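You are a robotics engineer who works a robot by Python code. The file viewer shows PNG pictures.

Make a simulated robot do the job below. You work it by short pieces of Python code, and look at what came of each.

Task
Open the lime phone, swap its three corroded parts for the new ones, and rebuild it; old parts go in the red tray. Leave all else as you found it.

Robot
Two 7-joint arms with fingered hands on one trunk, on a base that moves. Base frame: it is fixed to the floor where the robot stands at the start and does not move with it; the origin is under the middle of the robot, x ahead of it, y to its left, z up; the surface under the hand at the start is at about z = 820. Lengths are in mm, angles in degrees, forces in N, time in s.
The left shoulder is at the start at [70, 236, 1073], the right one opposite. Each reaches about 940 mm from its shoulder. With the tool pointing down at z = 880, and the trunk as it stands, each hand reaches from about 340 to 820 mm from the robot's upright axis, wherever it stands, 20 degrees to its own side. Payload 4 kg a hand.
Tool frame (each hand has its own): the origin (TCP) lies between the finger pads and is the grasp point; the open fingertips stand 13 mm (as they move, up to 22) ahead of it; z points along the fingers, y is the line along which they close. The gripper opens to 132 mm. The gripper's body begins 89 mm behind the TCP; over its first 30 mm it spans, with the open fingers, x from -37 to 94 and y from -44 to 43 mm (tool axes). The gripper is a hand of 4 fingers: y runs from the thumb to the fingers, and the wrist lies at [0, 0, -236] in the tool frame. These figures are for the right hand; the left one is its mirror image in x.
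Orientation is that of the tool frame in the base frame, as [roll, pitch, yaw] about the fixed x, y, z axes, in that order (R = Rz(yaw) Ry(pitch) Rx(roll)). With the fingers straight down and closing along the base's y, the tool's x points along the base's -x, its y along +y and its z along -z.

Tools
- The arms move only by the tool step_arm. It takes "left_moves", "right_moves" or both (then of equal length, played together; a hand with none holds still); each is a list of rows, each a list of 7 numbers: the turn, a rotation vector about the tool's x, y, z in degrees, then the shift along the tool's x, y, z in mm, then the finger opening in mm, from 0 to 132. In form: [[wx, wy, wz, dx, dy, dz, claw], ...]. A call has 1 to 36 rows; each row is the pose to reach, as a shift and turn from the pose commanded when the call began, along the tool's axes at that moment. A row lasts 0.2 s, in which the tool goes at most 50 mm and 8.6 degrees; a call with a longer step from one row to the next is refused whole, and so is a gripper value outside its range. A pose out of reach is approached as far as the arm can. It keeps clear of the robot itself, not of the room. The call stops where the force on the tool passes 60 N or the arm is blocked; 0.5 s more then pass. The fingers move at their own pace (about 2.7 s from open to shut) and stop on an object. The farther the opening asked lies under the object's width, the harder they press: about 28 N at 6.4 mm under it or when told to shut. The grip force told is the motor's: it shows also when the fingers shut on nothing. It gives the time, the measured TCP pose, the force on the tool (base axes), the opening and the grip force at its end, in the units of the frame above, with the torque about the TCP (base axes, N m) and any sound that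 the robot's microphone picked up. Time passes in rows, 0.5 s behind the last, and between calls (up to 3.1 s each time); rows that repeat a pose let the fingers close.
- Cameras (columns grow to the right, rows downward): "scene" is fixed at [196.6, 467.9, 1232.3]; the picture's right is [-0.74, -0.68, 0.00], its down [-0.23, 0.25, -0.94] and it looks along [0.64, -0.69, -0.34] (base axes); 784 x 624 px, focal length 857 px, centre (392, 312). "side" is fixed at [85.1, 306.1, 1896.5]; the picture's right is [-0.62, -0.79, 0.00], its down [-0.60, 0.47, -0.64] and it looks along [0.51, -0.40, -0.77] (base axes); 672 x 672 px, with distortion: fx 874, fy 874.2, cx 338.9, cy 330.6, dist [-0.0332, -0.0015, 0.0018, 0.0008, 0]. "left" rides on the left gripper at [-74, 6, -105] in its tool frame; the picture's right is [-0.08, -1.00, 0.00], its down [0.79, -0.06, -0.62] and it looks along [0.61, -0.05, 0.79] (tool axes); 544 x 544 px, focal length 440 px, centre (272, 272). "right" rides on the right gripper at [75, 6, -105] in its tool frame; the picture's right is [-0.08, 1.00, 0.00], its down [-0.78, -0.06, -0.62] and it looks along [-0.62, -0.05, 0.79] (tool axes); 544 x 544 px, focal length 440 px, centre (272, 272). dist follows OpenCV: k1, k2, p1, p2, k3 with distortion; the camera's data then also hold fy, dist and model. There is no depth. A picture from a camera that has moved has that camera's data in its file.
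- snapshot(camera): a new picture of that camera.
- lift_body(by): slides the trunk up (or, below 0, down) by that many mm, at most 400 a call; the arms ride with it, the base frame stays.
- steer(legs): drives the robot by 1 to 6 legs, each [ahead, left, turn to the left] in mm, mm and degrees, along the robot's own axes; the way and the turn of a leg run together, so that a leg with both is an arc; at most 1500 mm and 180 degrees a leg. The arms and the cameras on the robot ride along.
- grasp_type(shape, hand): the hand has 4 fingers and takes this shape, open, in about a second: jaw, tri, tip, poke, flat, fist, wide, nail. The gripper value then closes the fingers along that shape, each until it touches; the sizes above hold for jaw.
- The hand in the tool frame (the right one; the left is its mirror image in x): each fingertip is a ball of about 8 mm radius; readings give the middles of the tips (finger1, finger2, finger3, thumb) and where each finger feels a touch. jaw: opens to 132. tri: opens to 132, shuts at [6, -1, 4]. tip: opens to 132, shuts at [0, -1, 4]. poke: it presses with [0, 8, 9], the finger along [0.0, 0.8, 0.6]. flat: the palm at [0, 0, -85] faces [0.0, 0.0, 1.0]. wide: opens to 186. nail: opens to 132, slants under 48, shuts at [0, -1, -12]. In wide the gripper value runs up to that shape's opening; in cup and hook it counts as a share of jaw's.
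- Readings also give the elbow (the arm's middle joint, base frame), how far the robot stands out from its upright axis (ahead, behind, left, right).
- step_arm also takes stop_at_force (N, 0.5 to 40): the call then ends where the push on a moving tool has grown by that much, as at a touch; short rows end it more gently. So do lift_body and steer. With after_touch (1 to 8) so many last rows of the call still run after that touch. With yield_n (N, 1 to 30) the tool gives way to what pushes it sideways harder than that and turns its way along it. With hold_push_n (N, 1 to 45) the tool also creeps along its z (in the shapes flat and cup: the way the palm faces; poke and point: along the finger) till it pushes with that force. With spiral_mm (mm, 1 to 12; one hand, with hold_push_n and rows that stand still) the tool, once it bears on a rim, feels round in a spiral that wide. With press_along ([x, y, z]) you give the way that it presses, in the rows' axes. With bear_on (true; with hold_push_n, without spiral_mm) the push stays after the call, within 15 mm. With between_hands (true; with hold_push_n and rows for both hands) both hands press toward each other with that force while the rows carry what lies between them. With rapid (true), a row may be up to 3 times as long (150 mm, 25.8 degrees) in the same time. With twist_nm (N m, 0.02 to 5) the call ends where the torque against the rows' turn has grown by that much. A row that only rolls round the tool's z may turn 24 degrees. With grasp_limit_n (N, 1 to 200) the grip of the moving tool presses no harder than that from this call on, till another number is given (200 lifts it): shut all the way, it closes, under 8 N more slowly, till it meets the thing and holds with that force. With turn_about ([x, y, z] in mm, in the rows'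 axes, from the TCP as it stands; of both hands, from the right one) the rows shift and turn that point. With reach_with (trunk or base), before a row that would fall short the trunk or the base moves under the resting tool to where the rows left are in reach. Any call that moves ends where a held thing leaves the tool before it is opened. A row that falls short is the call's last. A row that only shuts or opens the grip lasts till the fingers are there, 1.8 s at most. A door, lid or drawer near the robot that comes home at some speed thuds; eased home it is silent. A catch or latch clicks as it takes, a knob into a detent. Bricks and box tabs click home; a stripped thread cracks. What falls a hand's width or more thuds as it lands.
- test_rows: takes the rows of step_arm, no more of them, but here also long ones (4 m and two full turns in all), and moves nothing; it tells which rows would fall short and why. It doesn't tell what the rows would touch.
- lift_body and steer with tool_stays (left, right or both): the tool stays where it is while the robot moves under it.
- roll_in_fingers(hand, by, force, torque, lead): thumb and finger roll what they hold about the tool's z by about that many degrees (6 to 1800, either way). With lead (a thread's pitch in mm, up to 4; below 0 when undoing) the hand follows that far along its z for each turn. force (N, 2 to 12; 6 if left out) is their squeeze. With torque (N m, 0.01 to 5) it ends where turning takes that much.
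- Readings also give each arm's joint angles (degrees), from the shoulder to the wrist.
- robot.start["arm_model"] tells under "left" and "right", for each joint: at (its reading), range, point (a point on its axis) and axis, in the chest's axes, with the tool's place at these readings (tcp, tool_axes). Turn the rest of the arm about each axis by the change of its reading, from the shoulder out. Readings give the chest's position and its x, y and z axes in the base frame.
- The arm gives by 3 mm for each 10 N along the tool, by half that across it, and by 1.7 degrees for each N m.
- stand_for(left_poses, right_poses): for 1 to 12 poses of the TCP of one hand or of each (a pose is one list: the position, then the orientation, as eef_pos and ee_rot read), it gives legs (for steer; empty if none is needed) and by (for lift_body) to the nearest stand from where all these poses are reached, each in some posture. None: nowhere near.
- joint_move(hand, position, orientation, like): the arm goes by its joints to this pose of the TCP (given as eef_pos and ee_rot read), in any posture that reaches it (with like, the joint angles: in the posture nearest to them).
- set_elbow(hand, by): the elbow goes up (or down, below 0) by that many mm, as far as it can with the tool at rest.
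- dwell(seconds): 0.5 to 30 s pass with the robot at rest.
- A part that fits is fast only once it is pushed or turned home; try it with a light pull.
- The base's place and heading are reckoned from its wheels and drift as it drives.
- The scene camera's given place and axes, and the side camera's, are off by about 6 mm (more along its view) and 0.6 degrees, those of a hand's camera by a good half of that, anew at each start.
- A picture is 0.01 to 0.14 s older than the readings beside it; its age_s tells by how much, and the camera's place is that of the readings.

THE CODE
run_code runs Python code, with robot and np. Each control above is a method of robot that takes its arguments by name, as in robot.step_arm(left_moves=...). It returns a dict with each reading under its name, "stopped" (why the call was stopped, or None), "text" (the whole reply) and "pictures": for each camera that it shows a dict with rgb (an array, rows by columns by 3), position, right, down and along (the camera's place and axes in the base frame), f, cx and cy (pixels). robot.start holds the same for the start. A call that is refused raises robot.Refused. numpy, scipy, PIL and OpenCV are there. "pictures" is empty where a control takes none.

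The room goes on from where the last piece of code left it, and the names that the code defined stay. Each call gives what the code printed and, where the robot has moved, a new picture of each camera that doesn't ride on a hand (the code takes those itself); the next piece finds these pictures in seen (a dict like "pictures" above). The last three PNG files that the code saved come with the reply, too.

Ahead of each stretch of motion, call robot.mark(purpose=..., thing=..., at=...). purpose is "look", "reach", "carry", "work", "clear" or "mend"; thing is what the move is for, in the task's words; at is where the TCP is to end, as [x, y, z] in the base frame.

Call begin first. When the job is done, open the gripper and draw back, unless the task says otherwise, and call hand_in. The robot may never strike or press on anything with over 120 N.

Request:
begin()

```text
The code runs in /workdir/runs/start0.
t: 0.0
left_eef_pos: [484.5, -16.9, 977.3]
left_ee_rot: [179.9, 0.0, -180.0]
left_contact_force: [0.5, 0.9, 0.1]
left_moment: [-0.01, 0.0, -0.02]
left_width: 131.8
left_gripper_force: 0.1
left_shape: jaw
left_fingertips: [[-23.5, 74.2, 5.8], [-0.7, 73.8, 5.4], [22.4, 74.1, 4.8], [0.0, -75.8, 4.6]]
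left_joint angles: [128.0, 6.9, -101.6, 89.9, -83.7, 37.6, -98.7]
left_elbow: [347.2, 245.7, 1284.2]
right_eef_pos: [432.2, -511.2, 1076.2]
right_ee_rot: [179.9, -0.2, -179.9]
right_contact_force: [0.1, 0.0, -0.5]
right_moment: [0.01, -0.02, 0.01]
right_width: 131.9
right_gripper_force: 0.1
right_shape: jaw
right_fingertips: [[23.4, 74.5, 4.9], [0.2, 74.1, 4.9], [-22.5, 73.7, 5.1], [0.0, -75.0, 3.6]]
right_joint angles: [-7.8, 145.0, 3.5, 87.2, -83.8, 54.6, 6.3]
right_elbow: [142.8, -435.6, 1351.6]
trunk travel left (down, up): [-553.0, 387.0]
robot x, y, heading: [1.7, 0.9, 0.2]
stands out: [585.0, 288.0, 309.0, 598.0]
chest position: [3.7, -2.1, 1072.3]
chest axes: [[1.0, 0.0, -0.0031], [0.0, 1.0, 0.0016], [0.0031, -0.0016, 1.0]]
at 0 s; pictures: scene, side
```

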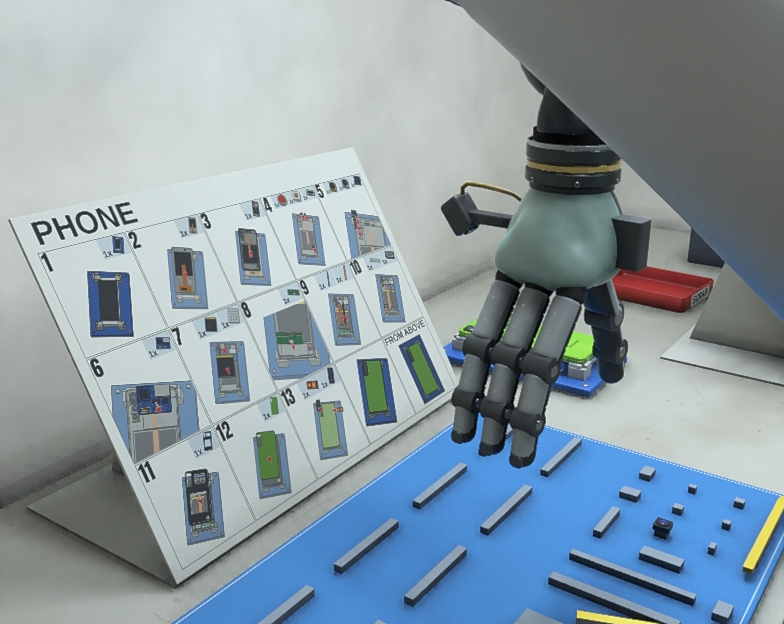

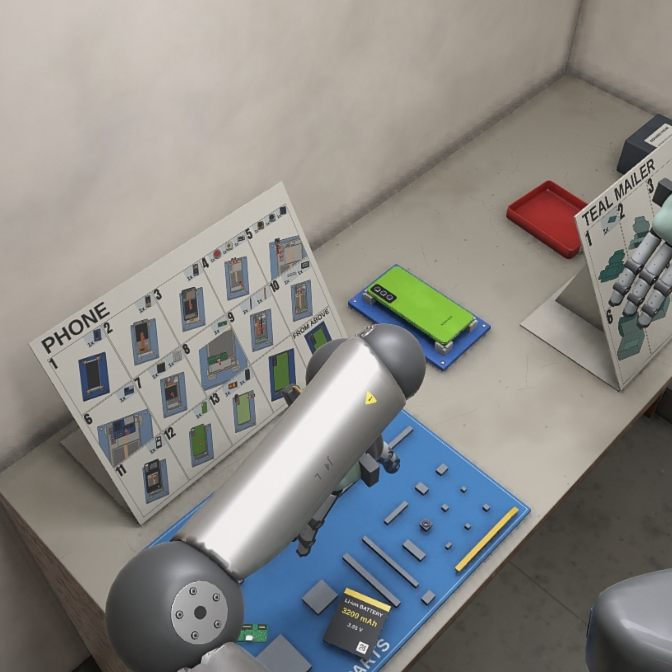

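```python
import numpy as np, cv2, os
from PIL import Image
print(robot.start.keys())
print(robot.start['text'])
print(robot.start['arm_model'])
def save(p,name,scale=1,crop=None):
    im=Image.fromarray(p['rgb'] if isinstance(p,dict) else p)
    if crop: im=im.crop(crop)
    if scale!=1: im=im.resize((int(im.width*scale),int(im.height*scale)),Image.LANCZOS)
    im.save(name)
l=robot.snapshot(camera='left'); print(l.keys()); 
print({k:v for k,v in l['pictures']['left'].items() if k!='rgb'})
r=robot.snapshot(camera='right')
save(l['pictures']['left'],'l.png',2); save(r['pictures']['right'],'r.png',2)
save(robot.start['pictures']['scene'],'s.png',2.5,(0,130,480,600))
```

```text
dict_keys(['stopped', 'text', 't', 'left_eef_pos', 'left_ee_rot', 'left_contact_force', 'left_moment', 'left_width', 'left_gripper_force', 'left_shape', 'left_fingertips', 'left_joint angles', 'left_elbow', 'right_eef_pos', 'right_ee_rot', 'right_contact_force', 'right_moment', 'right_width', 'right_gripper_force', 'right_shape', 'right_fingertips', 'right_joint angles', 'right_elbow', 'trunk travel left (down, up)', 'robot x, y, heading', 'stands out', 'chest position', 'chest axes', 'pictures', 'arm_model'])
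t: 0.0
left_eef_pos: [484.5, -16.9, 977.3]
left_ee_rot: [179.9, 0.0, -180.0]
left_contact_force: [0.5, 0.9, 0.1]
left_moment: [-0.01, 0.0, -0.02]
left_width: 131.8
left_gripper_force: 0.1
left_shape: jaw
left_fingertips: [[-23.5, 74.2, 5.8], [-0.7, 73.8, 5.4], [22.4, 74.1, 4.8], [0.0, -75.8, 4.6]]
left_joint angles: [128.0, 6.9, -101.6, 89.9, -83.7, 37.6, -98.7]
left_elbow: [347.2, 245.7, 1284.2]
right_eef_pos: [432.2, -511.2, 1076.2]
right_ee_rot: [179.9, -0.2, -179.9]
right_contact_force: [0.1, 0.0, -0.5]
right_moment: [0.01, -0.02, 0.01]
right_width: 131.9
right_gripper_force: 0.1
right_shape: jaw
right_fingertips: [[23.4, 74.5, 4.9], [0.2, 74.1, 4.9], [-22.5, 73.7, 5.1], [0.0, -75.0, 3.6]]
right_joint angles: [-7.8, 145.0, 3.5, 87.2, -83.8, 54.6, 6.3]
right_elbow: [142.8, -435.6, 1351.6]
trunk travel left (down, up): [-553.0, 387.0]
robot x, y, heading: [1.7, 0.9, 0.2]
stands out: [585.0, 288.0, 309.0, 598.0]
chest position: [3.7, -2.1, 1072.3]
chest axes: [[1.0, 0.0, -0.0031], [0.0, 1.0, 0.0016], [0.0031, -0.0016, 1.0]]
{'left': {'at': [128.01, 6.86, -101.64, 89.94, -83.67, 37.61, -98.72], 'range': [[-66.0, 170.0], [-23.0, 147.0], [-147.0, 147.0], [2.0, 144.0], [-84.0, 84.0], [-115.0, 115.0], [-172.0, 172.0]], 'point': [[66.7, 164.0, 0.2], [66.7, 237.2, 0.1], [148.0, 249.7, 64.1], [344.6, 248.5, 210.6], [430.0, -20.2, 206.3], [477.7, -13.0, 144.3], [477.9, -13.2, 89.3]], 'axis': [[0.0, -1.0, 0.0016], [-0.6182, 0.0012, 0.786], [-0.7804, -0.1203, -0.6136], [0.5865, 0.1991, -0.7851], [-0.7802, -0.1214, -0.6137], [-0.1515, 0.9884, -0.0029], [-0.0047, 0.0022, 1.0]], 'slides': [False, False, False, False, False, False, False], 'tcp': [478.8, -13.6, -92.0], 'tool_axes': [[-1.0, 0.0, -0.0047], [0.0, 1.0, -0.0022], [0.0047, -0.0022, -1.0]]}, 'right': {'at': [-7.8, 144.97, 3.45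, 87.17, -83.76, 54.57, 6.28], 'range': [[-66.0, 170.0], [-23.0, 147.0], [-147.0, 147.0], [2.0, 144.0], [-84.0, 84.0], [-115.0, 115.0], [-172.0, 172.0]], 'point': [[66.7, -160.6, 0.7], [66.7, -233.8, 0.9], [78.0, -293.5, 85.5], [135.6, -431.2, 280.0], [417.1, -443.4, 289.4], [424.4, -507.1, 244.1], [424.7, -507.2, 189.1]], 'axis': [[0.0, -1.0, 0.0016], [-0.9912, 0.0002, 0.1326], [0.1086, -0.5727, 0.8125], [0.0163, 0.8183, 0.5746], [0.0593, -0.5744, 0.8164], [0.994, 0.1095, 0.0049], [0.0051, -0.0022, -1.0]], 'slides': [False, False, False, False, False, False, False], 'tcp': [425.6, -507.6, 7.8], 'tool_axes': [[-1.0, -0.0002, -0.0051], [-0.0001, 1.0, -0.0022], [0.0051, -0.0022, -1.0]]}}
dict_keys(['stopped', 'text', 'taken', 'pictures'])
{'position': array([ 559.4,  -11.2, 1083.1]), 'right': array([ 7.640e-02, -9.971e-01, -7.000e-04]), 'down': array([-0.7845, -0.0605,  0.6171]), 'along': array([-0.6154, -0.0466, -0.7868]), 'f': 440.3, 'cx': 272.0, 'cy': 272.0, 'age_s': 0.018}
at 0 s; pictures: l.png, r.png, s.png
```

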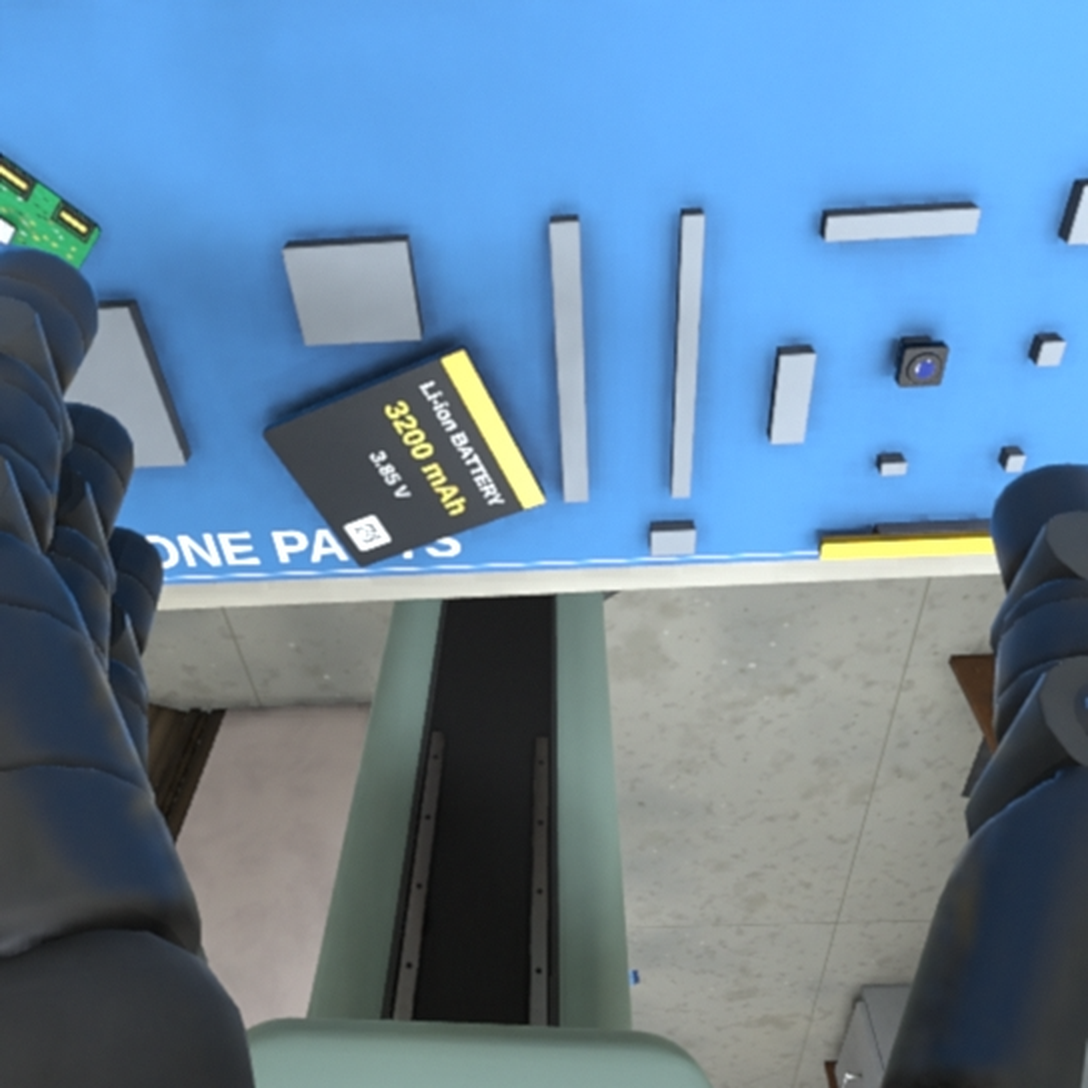

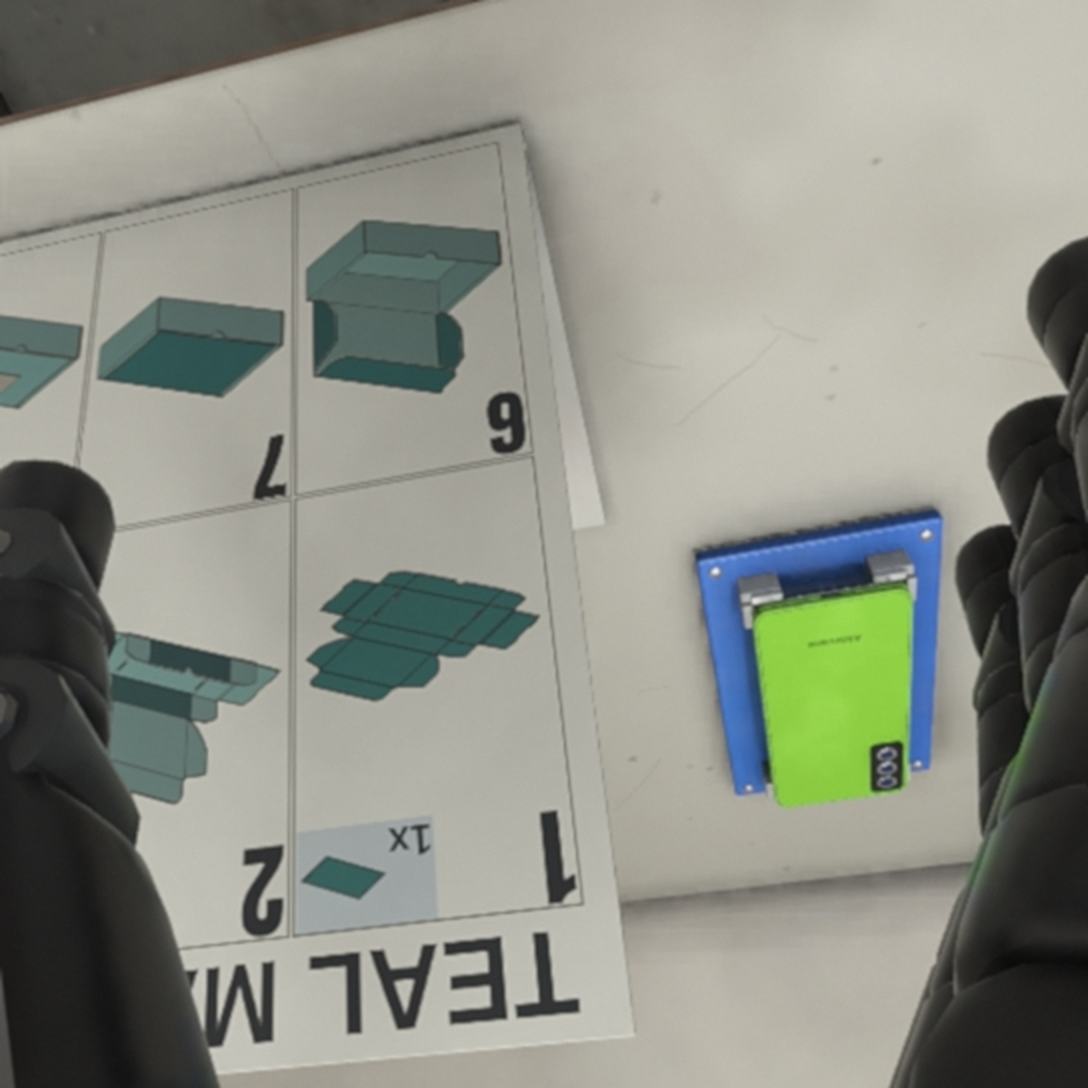

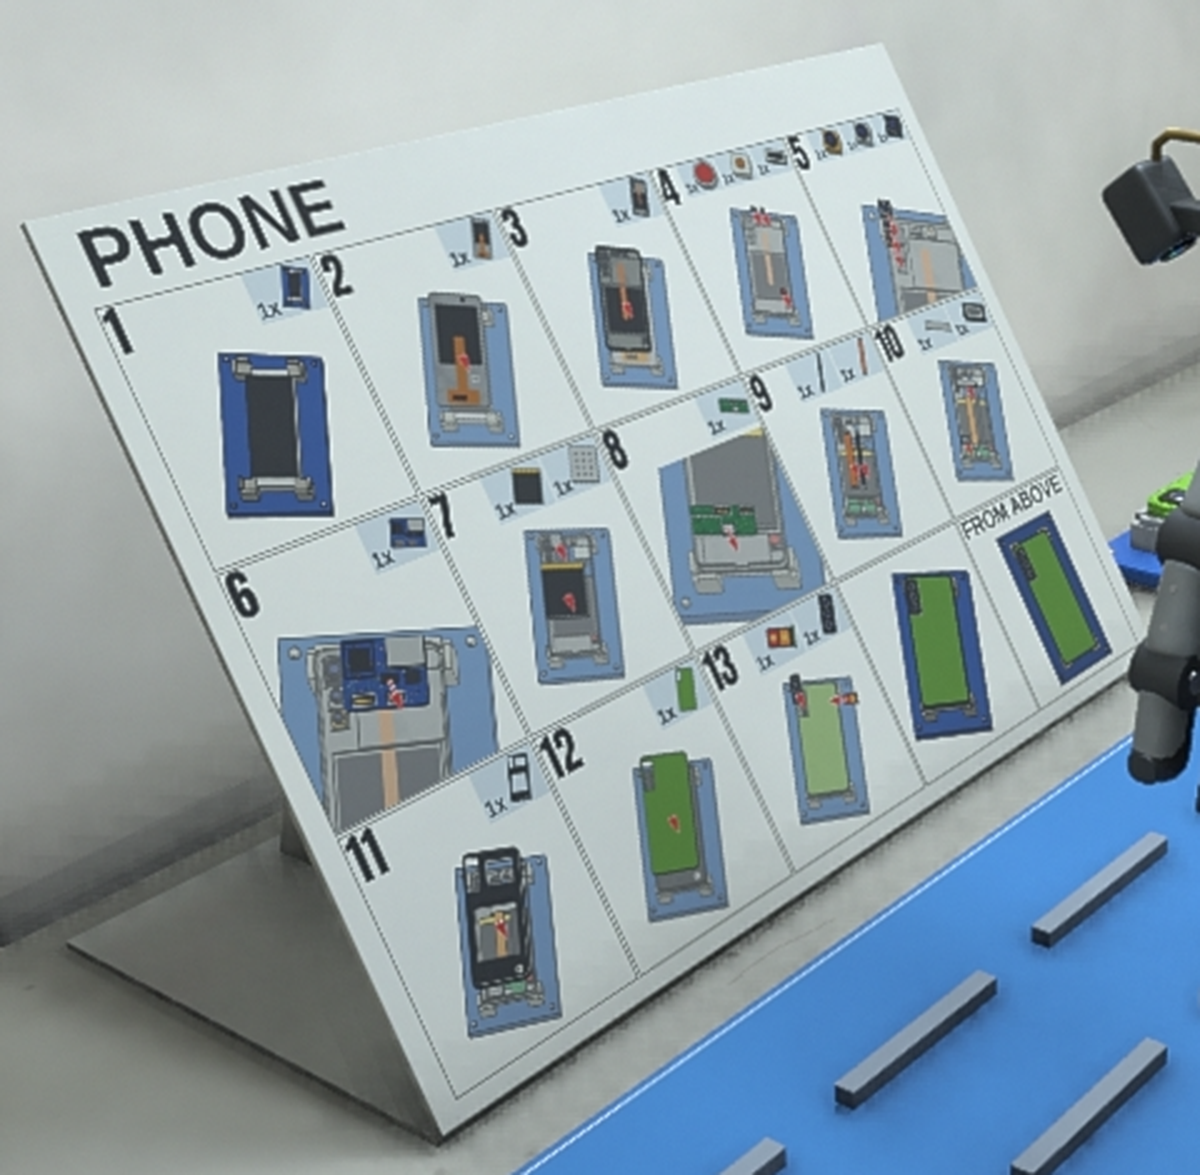

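```python
def snap(cam,n=1):
    ps=[robot.snapshot(camera=cam)['pictures'][cam] for i in range(n)]
    p=dict(ps[-1]); p['rgb']=np.clip(np.mean([q['rgb'].astype(float) for q in ps],0)+.5,0,255).astype(np.uint8)
    return p,ps
import time
t=time.time()
sc,ps=snap('scene',6); print(time.time()-t, np.abs(ps[0]['rgb'].astype(int)-ps[1]['rgb']).mean())
sd,ps=snap('side',6); print(np.abs(ps[0]['rgb'].astype(int)-ps[1]['rgb']).mean())
print({k:v for k,v in sd.items() if k!='rgb'});print({k:v for k,v in sc.items() if k!='rgb'})
save(sc,'a.png',5,(170,160,430,360))
save(sc,'b.png',5,(160,330,460,560))
save(sd,'c.png',3.3,(20,170,360,530))
```

```text
4.286379814147949 0.7990294675562533
0.8002948141061981
{'position': array([  85.1,  306.1, 1896.5]), 'right': array([-0.6168, -0.7871,  0.    ]), 'down': array([-0.6028,  0.4724, -0.6431]), 'along': array([ 0.5061, -0.3967, -0.7658]), 'f': 874.0, 'cx': 338.9, 'cy': 330.6, 'fy': 874.2, 'dist': array([-0.0332, -0.0015,  0.0018,  0.0008,  0.    ]), 'model': 'radial', 'age_s': 0.06}
{'position': array([ 196.6,  467.9, 1232.3]), 'right': array([-0.7362, -0.6768,  0.    ]), 'down': array([-0.2277,  0.2476, -0.9417]), 'along': array([ 0.6373, -0.6933, -0.3364]), 'f': 857.2, 'cx': 392.0, 'cy': 312.0, 'age_s': 0.073}
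at 0 s; pictures: a.png, b.png, c.png
```

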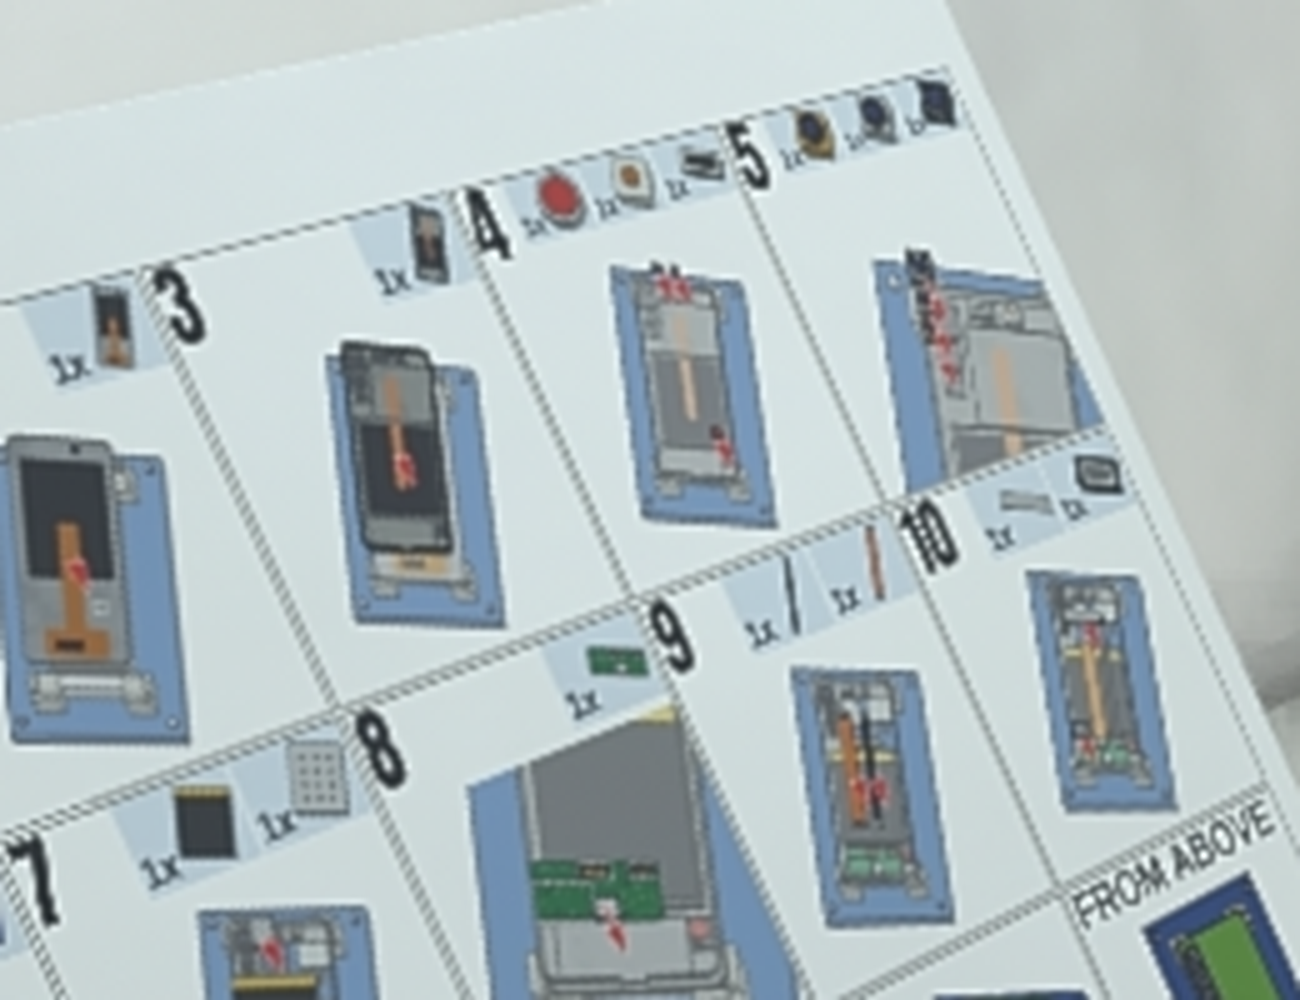

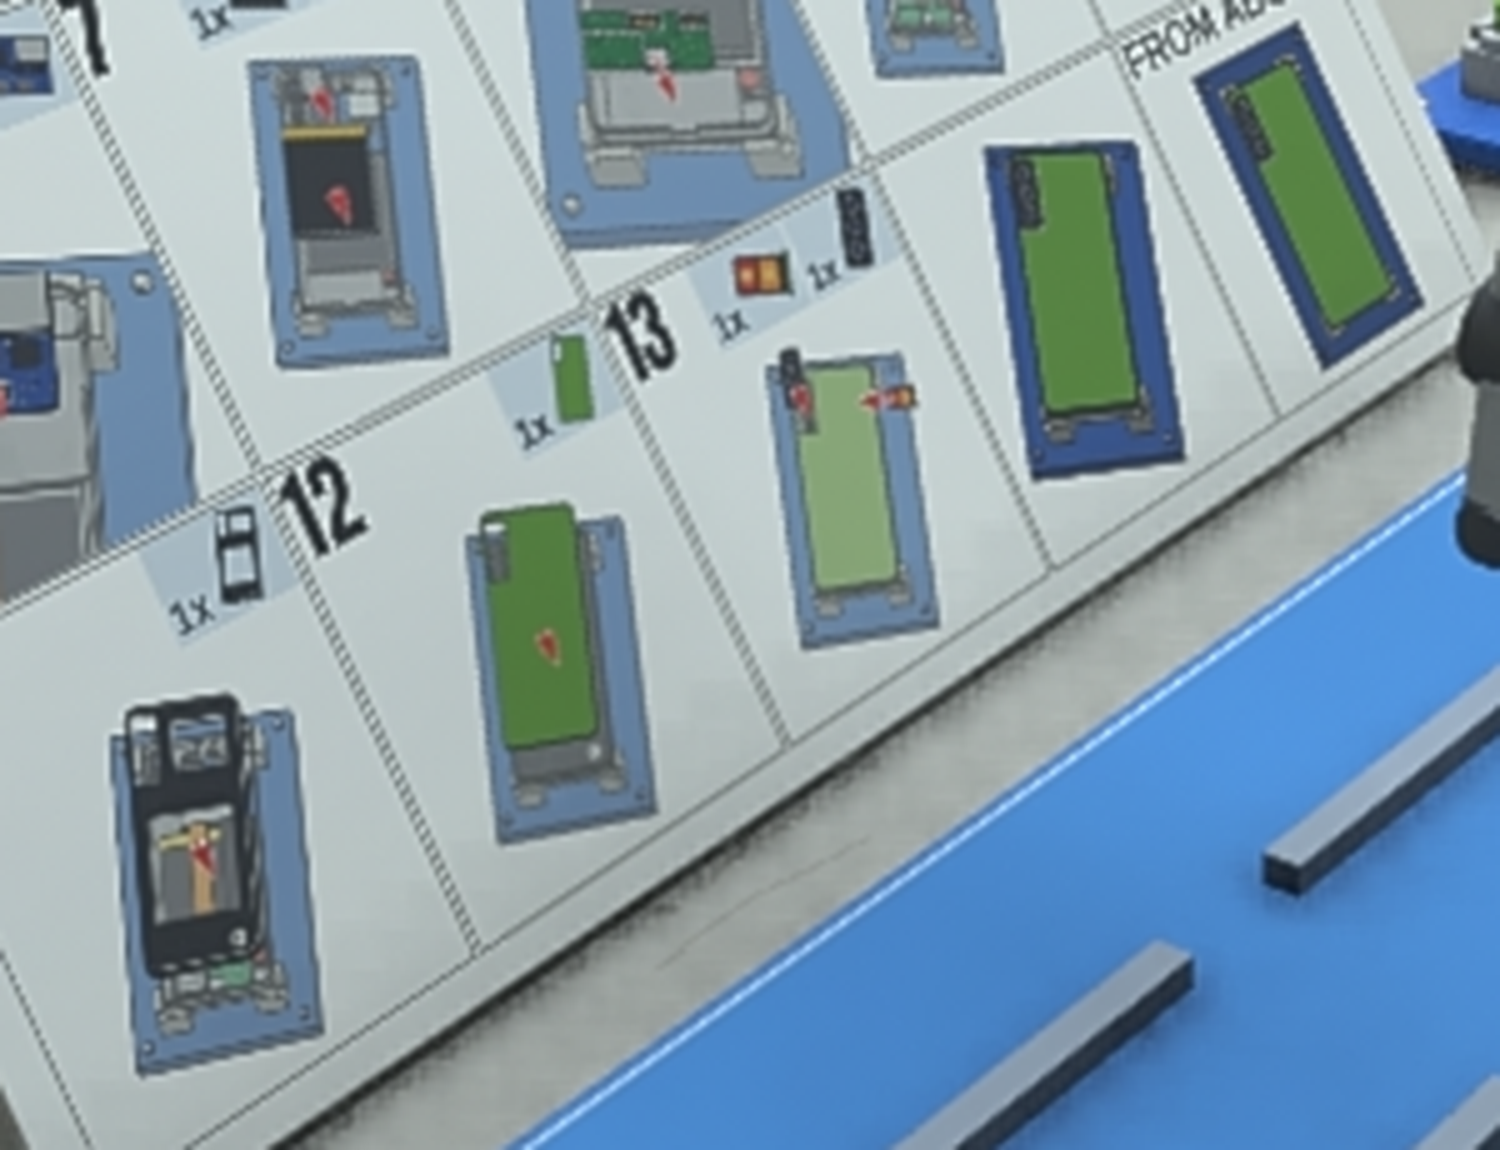

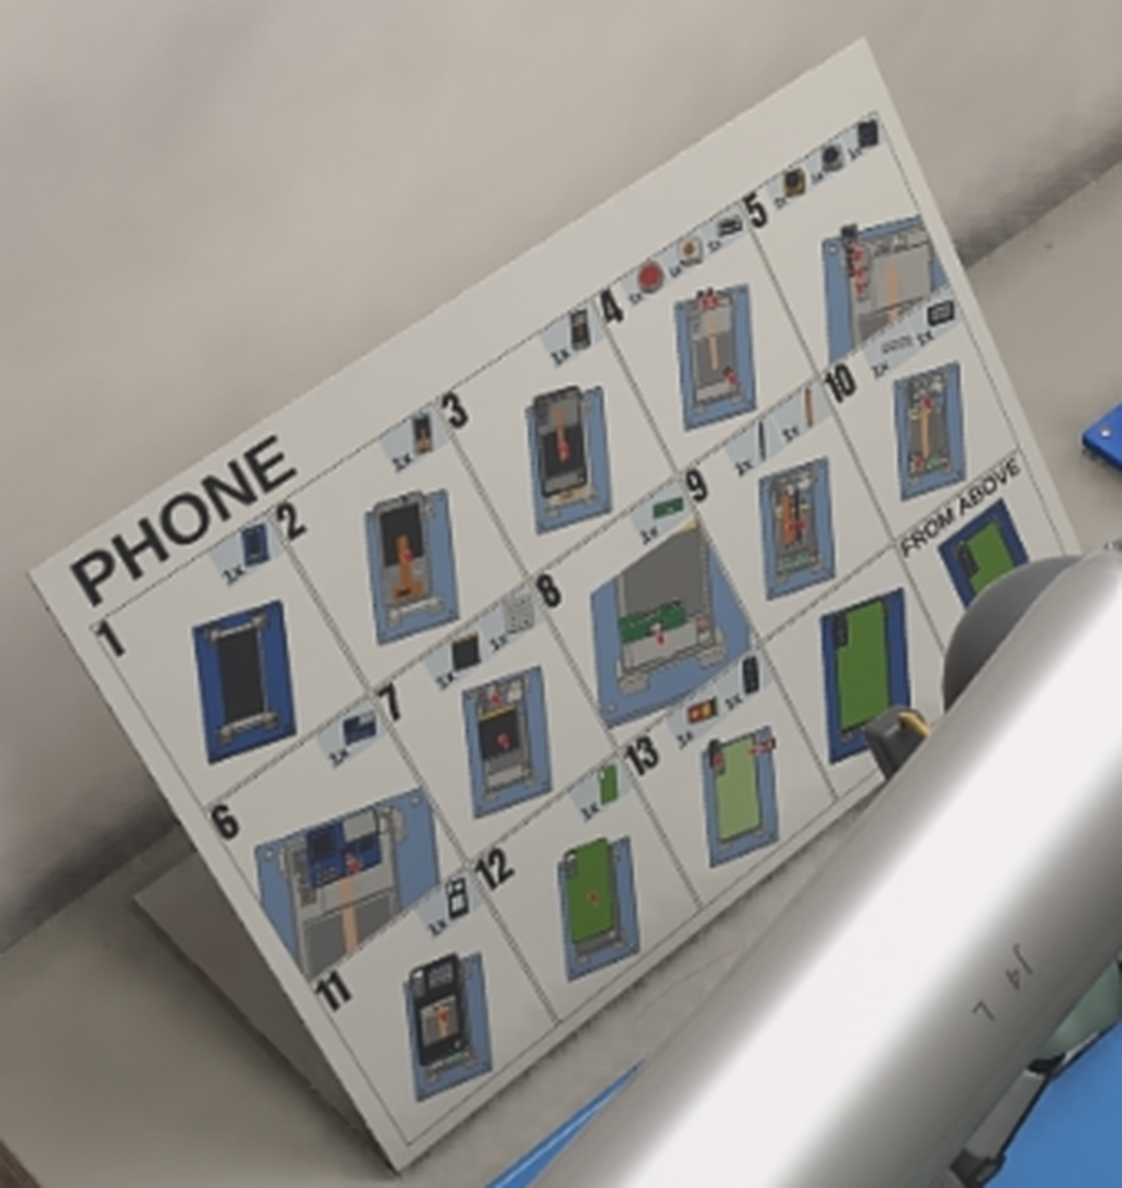

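```python
from scipy.spatial.transform import Rotation as Rot
np.set_printoptions(precision=2,suppress=True,linewidth=160)
def camR(p): return np.array([p['right'],p['down'],p['along']])
def proj(p,X):
    X=np.asarray(X,float); c=(X-p['position'])@camR(p).T
    x=c[...,0]/c[...,2]; y=c[...,1]/c[...,2]
    if 'dist' in p:
        k1,k2,p1,p2,k3=p['dist']; r2=x*x+y*y; k=1+k1*r2+k2*r2*r2+k3*r2**3
        x,y=x*k+2*p1*x*y+p2*(r2+2*x*x), y*k+p1*(r2+2*y*y)+2*p2*x*y
    return np.stack([p['f']*x+p['cx'],p.get('fy',p['f'])*y+p['cy']],-1)
def ray(p,uv):
    uv=np.asarray(uv,float)
    x=(uv[0]-p['cx'])/p['f']; y=(uv[1]-p['cy'])/p.get('fy',p['f'])
    if 'dist' in p:
        K=np.array([[p['f'],0,p['cx']],[0,p['fy'],p['cy']],[0,0,1]])
        x,y=cv2.undistortPoints(uv.reshape(1,1,2),K,np.array(p['dist'])).ravel()
    d=np.array([x,y,1])@camR(p); return d/np.linalg.norm(d)
def onz(p,uv,z):
    d=ray(p,uv); return p['position']+d*(z-p['position'][2])/d[2]
def tri(obs):
    A=np.zeros((3,3));b=np.zeros(3)
    for p,uv in obs:
        d=ray(p,uv); M=np.eye(3)-np.outer(d,d); A+=M; b+=M@p['position']
    X=np.linalg.solve(A,b)
    return X,[np.round(proj(p,X)-uv,1) for p,uv in obs]
def ortho(p,c,z,w,h,s,yaw=0,grid=None,interp=cv2.INTER_CUBIC):
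    # up = direction yaw (0: +x), right = -left
    a=np.radians(yaw); U=np.array([np.cos(a),np.sin(a),0]); V=np.array([np.sin(a),-np.cos(a),0])
    W,H=int(w*s),int(h*s)
    jj,ii=np.meshgrid((np.arange(W)+.5-W/2)/s,(H/2-np.arange(H)-.5)/s)
    X=np.array([c[0],c[1],z])+jj[...,None]*V+ii[...,None]*U
    uv=(proj(p,X)-.5).astype(np.float32)
    im=cv2.remap(p['rgb'],uv[...,0],uv[...,1],interp)
    if grid:
        for g in np.arange(-int(w/2/grid)*grid,w/2,grid):
            x=int(W/2+g*s); ov=im.copy(); cv2.line(ov,(x,0),(x,H),(255,0,255),1); im=cv2.addWeighted(ov,.3,im,.7,0); cv2.putText(im,'%g'%g,(x+2,12),0,.4,(255,255,0),1)
        for g in np.arange(-int(h/2/grid)*grid,h/2,grid):
            y=int(H/2-g*s); ov=im.copy(); cv2.line(ov,(0,y),(W,y),(255,0,255),1); im=cv2.addWeighted(ov,.3,im,.7,0); cv2.putText(im,'%g'%g,(2,y-2),0,.4,(255,255,0),1)
    return im
L0,_=snap('left',3); R0,_=snap('right',3)
save(ortho(sd,(550,-250),820,1300,700,1.1,grid=50),'a.png')
save(ortho(sc,(550,-250),820,1300,700,1.1,grid=50),'b.png')
save(sd,'c.png',7,(335,250,505,385))
```

```text
at 0 s; pictures: a.png, b.png, c.png
```

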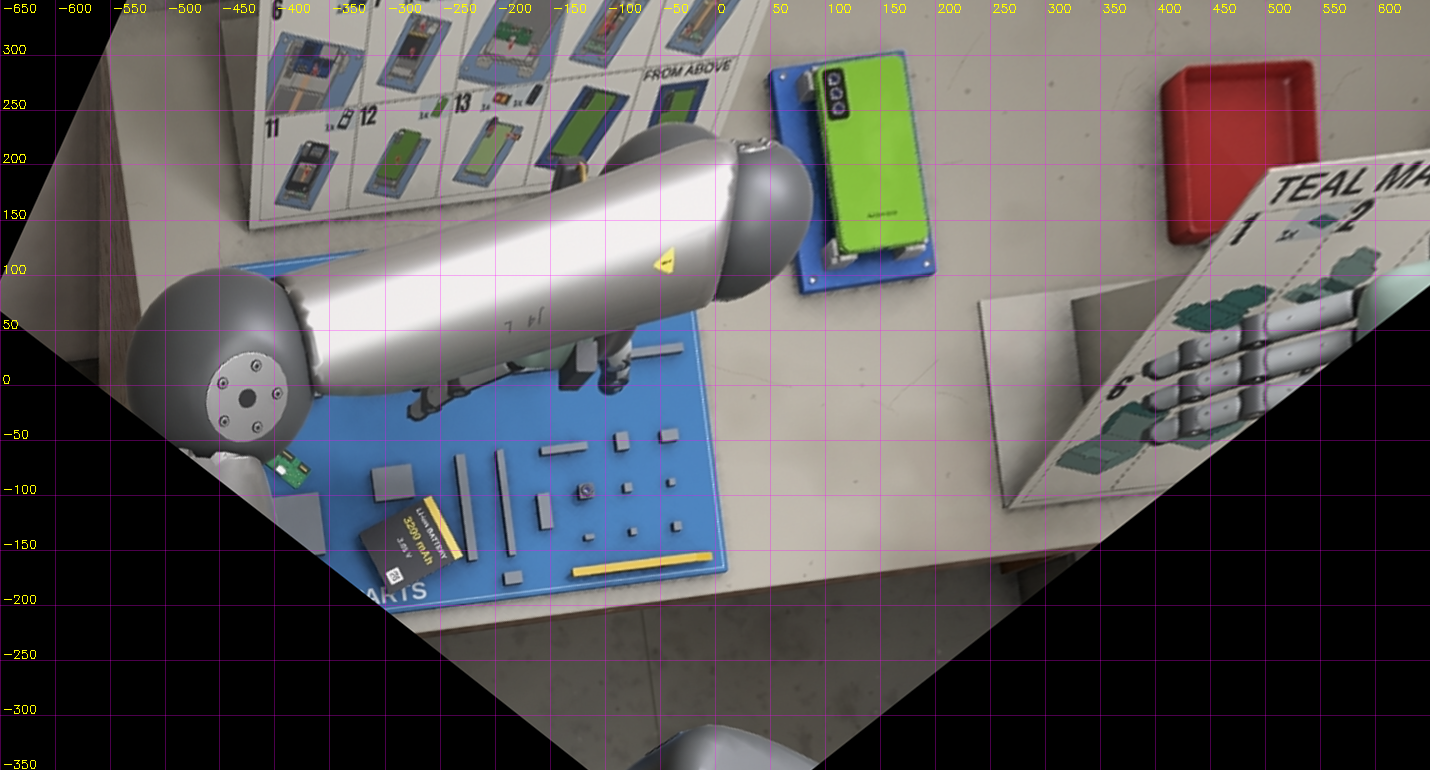

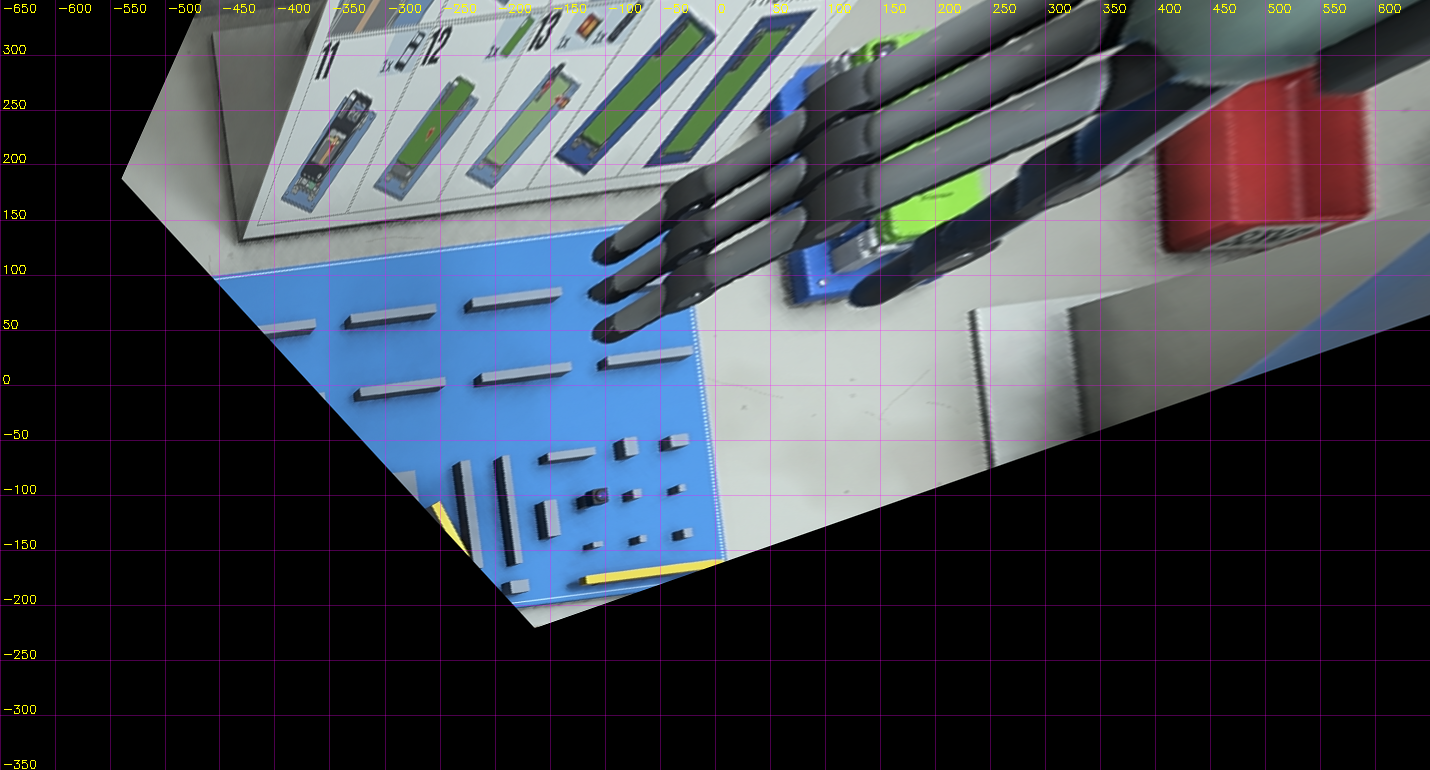

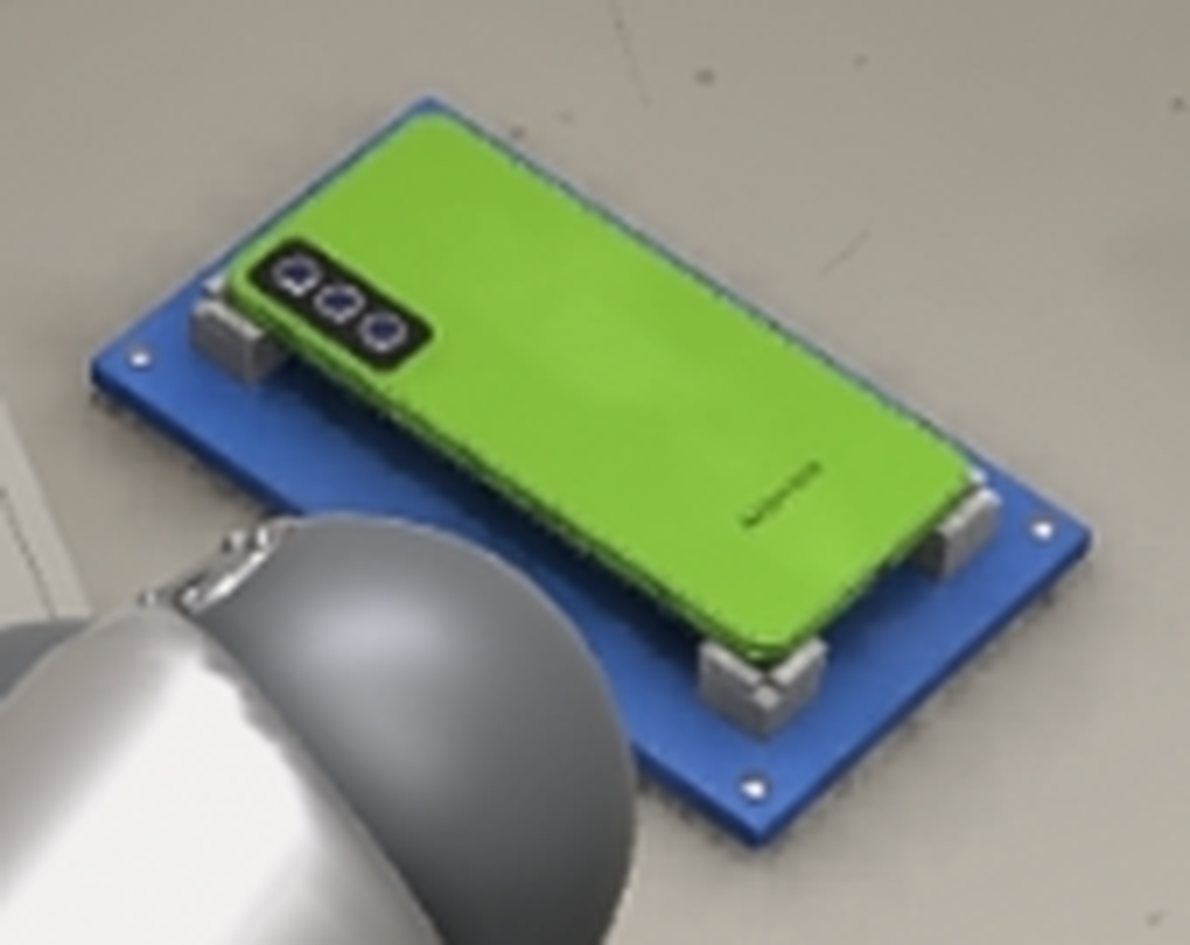

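```python
print('PHONE board TL',tri([(sc,(9,219)),(sd,(28,343))]))
print('PHONE board TR',tri([(sc,(353,147)),(sd,(282,181))]))
print('PHONE board BL',tri([(sc,(176,586)),(sd,(141,524))]))
print('mailer TL',tri([(R0,(317,517)),(sd,(575,216))]))
print('mailer BL',tri([(R0,(260,62)),(sd,(621,391))]))
print('mailer base back',tri([(R0,(302,262)),(sd,(521,326)),(sc,(661,357))]))
s=lambda u,v:(335+u/7,250+v/7)
print('screw near-left',tri([(R0,(463,267.5)),(sd,s(753,789))]))
print('screw near-right',tri([(R0,(357.5,286)),(sd,s(1043,529))]))
print('screw far-left',tri([(R0,(458.5,382.5)),(sd,s(140,358))]))
print('cam module',tri([(L0,(462,183.5)),(sd,(426,524.5)),(sc,(663,522))]))
for uv in [(506,212),(548,181),(583,192),(572,253)]: print('tray',onz(sd,uv,845))
save(R0,'a.png',7,(335,245,485,415))
save(sc,'b.png',5,(560,230,784,420))
save(L0,'c.png',5,(330,80,544,300))
```

```text
PHONE board TL (array([ 844.57,  192.86, 1078.46]), [array([2.5, 0.4]), array([-1.5, -0. ])])
PHONE board TR (array([ 893.24, -224.29, 1081.1 ]), [array([-0., -0.]), array([0.1, 0. ])])
PHONE board BL (array([701.54, 169.68, 803.51]), [array([-0.5, -0.1]), array([0.3, 0.1])])
mailer TL (array([ 587.04, -500.34, 1082.53]), [array([ 2.5, -4.9]), array([ 0.6, -1.8])])
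mailer BL (array([ 439.35, -521.67,  812.61]), [array([0. , 0.1]), array([0.1, 0. ])])
mailer base back (array([ 625.8 , -495.37,  816.54]), [array([ 0.8, -4.7]), array([ 0.9, -1.5]), array([-2.6, -1.2])])
screw near-left (array([ 642.38, -334.66,  827.17]), [array([ 0.1, -0.7]), array([-0.1, -0.4])])
screw near-right (array([ 658.49, -439.53,  826.19]), [array([ 0.3, -1.4]), array([-0.2, -0.9])])
screw far-left (array([ 824.79, -307.13,  829.51]), [array([ 0.2, -0.8]), array([-0. , -0.6])])
cam module (array([ 445.62, -131.81,  833.55]), [array([-9.1, -4.5]), array([ 4.2, -0.2]), array([-1.8, -4. ])])
tray [ 813.63 -642.17  845.  ]
tray [ 825.93 -763.72  845.  ]
tray [ 765.59 -791.62  845.  ]
tray [ 671.27 -657.45  845.  ]
at 0 s; pictures: a.png, b.png, c.png
```

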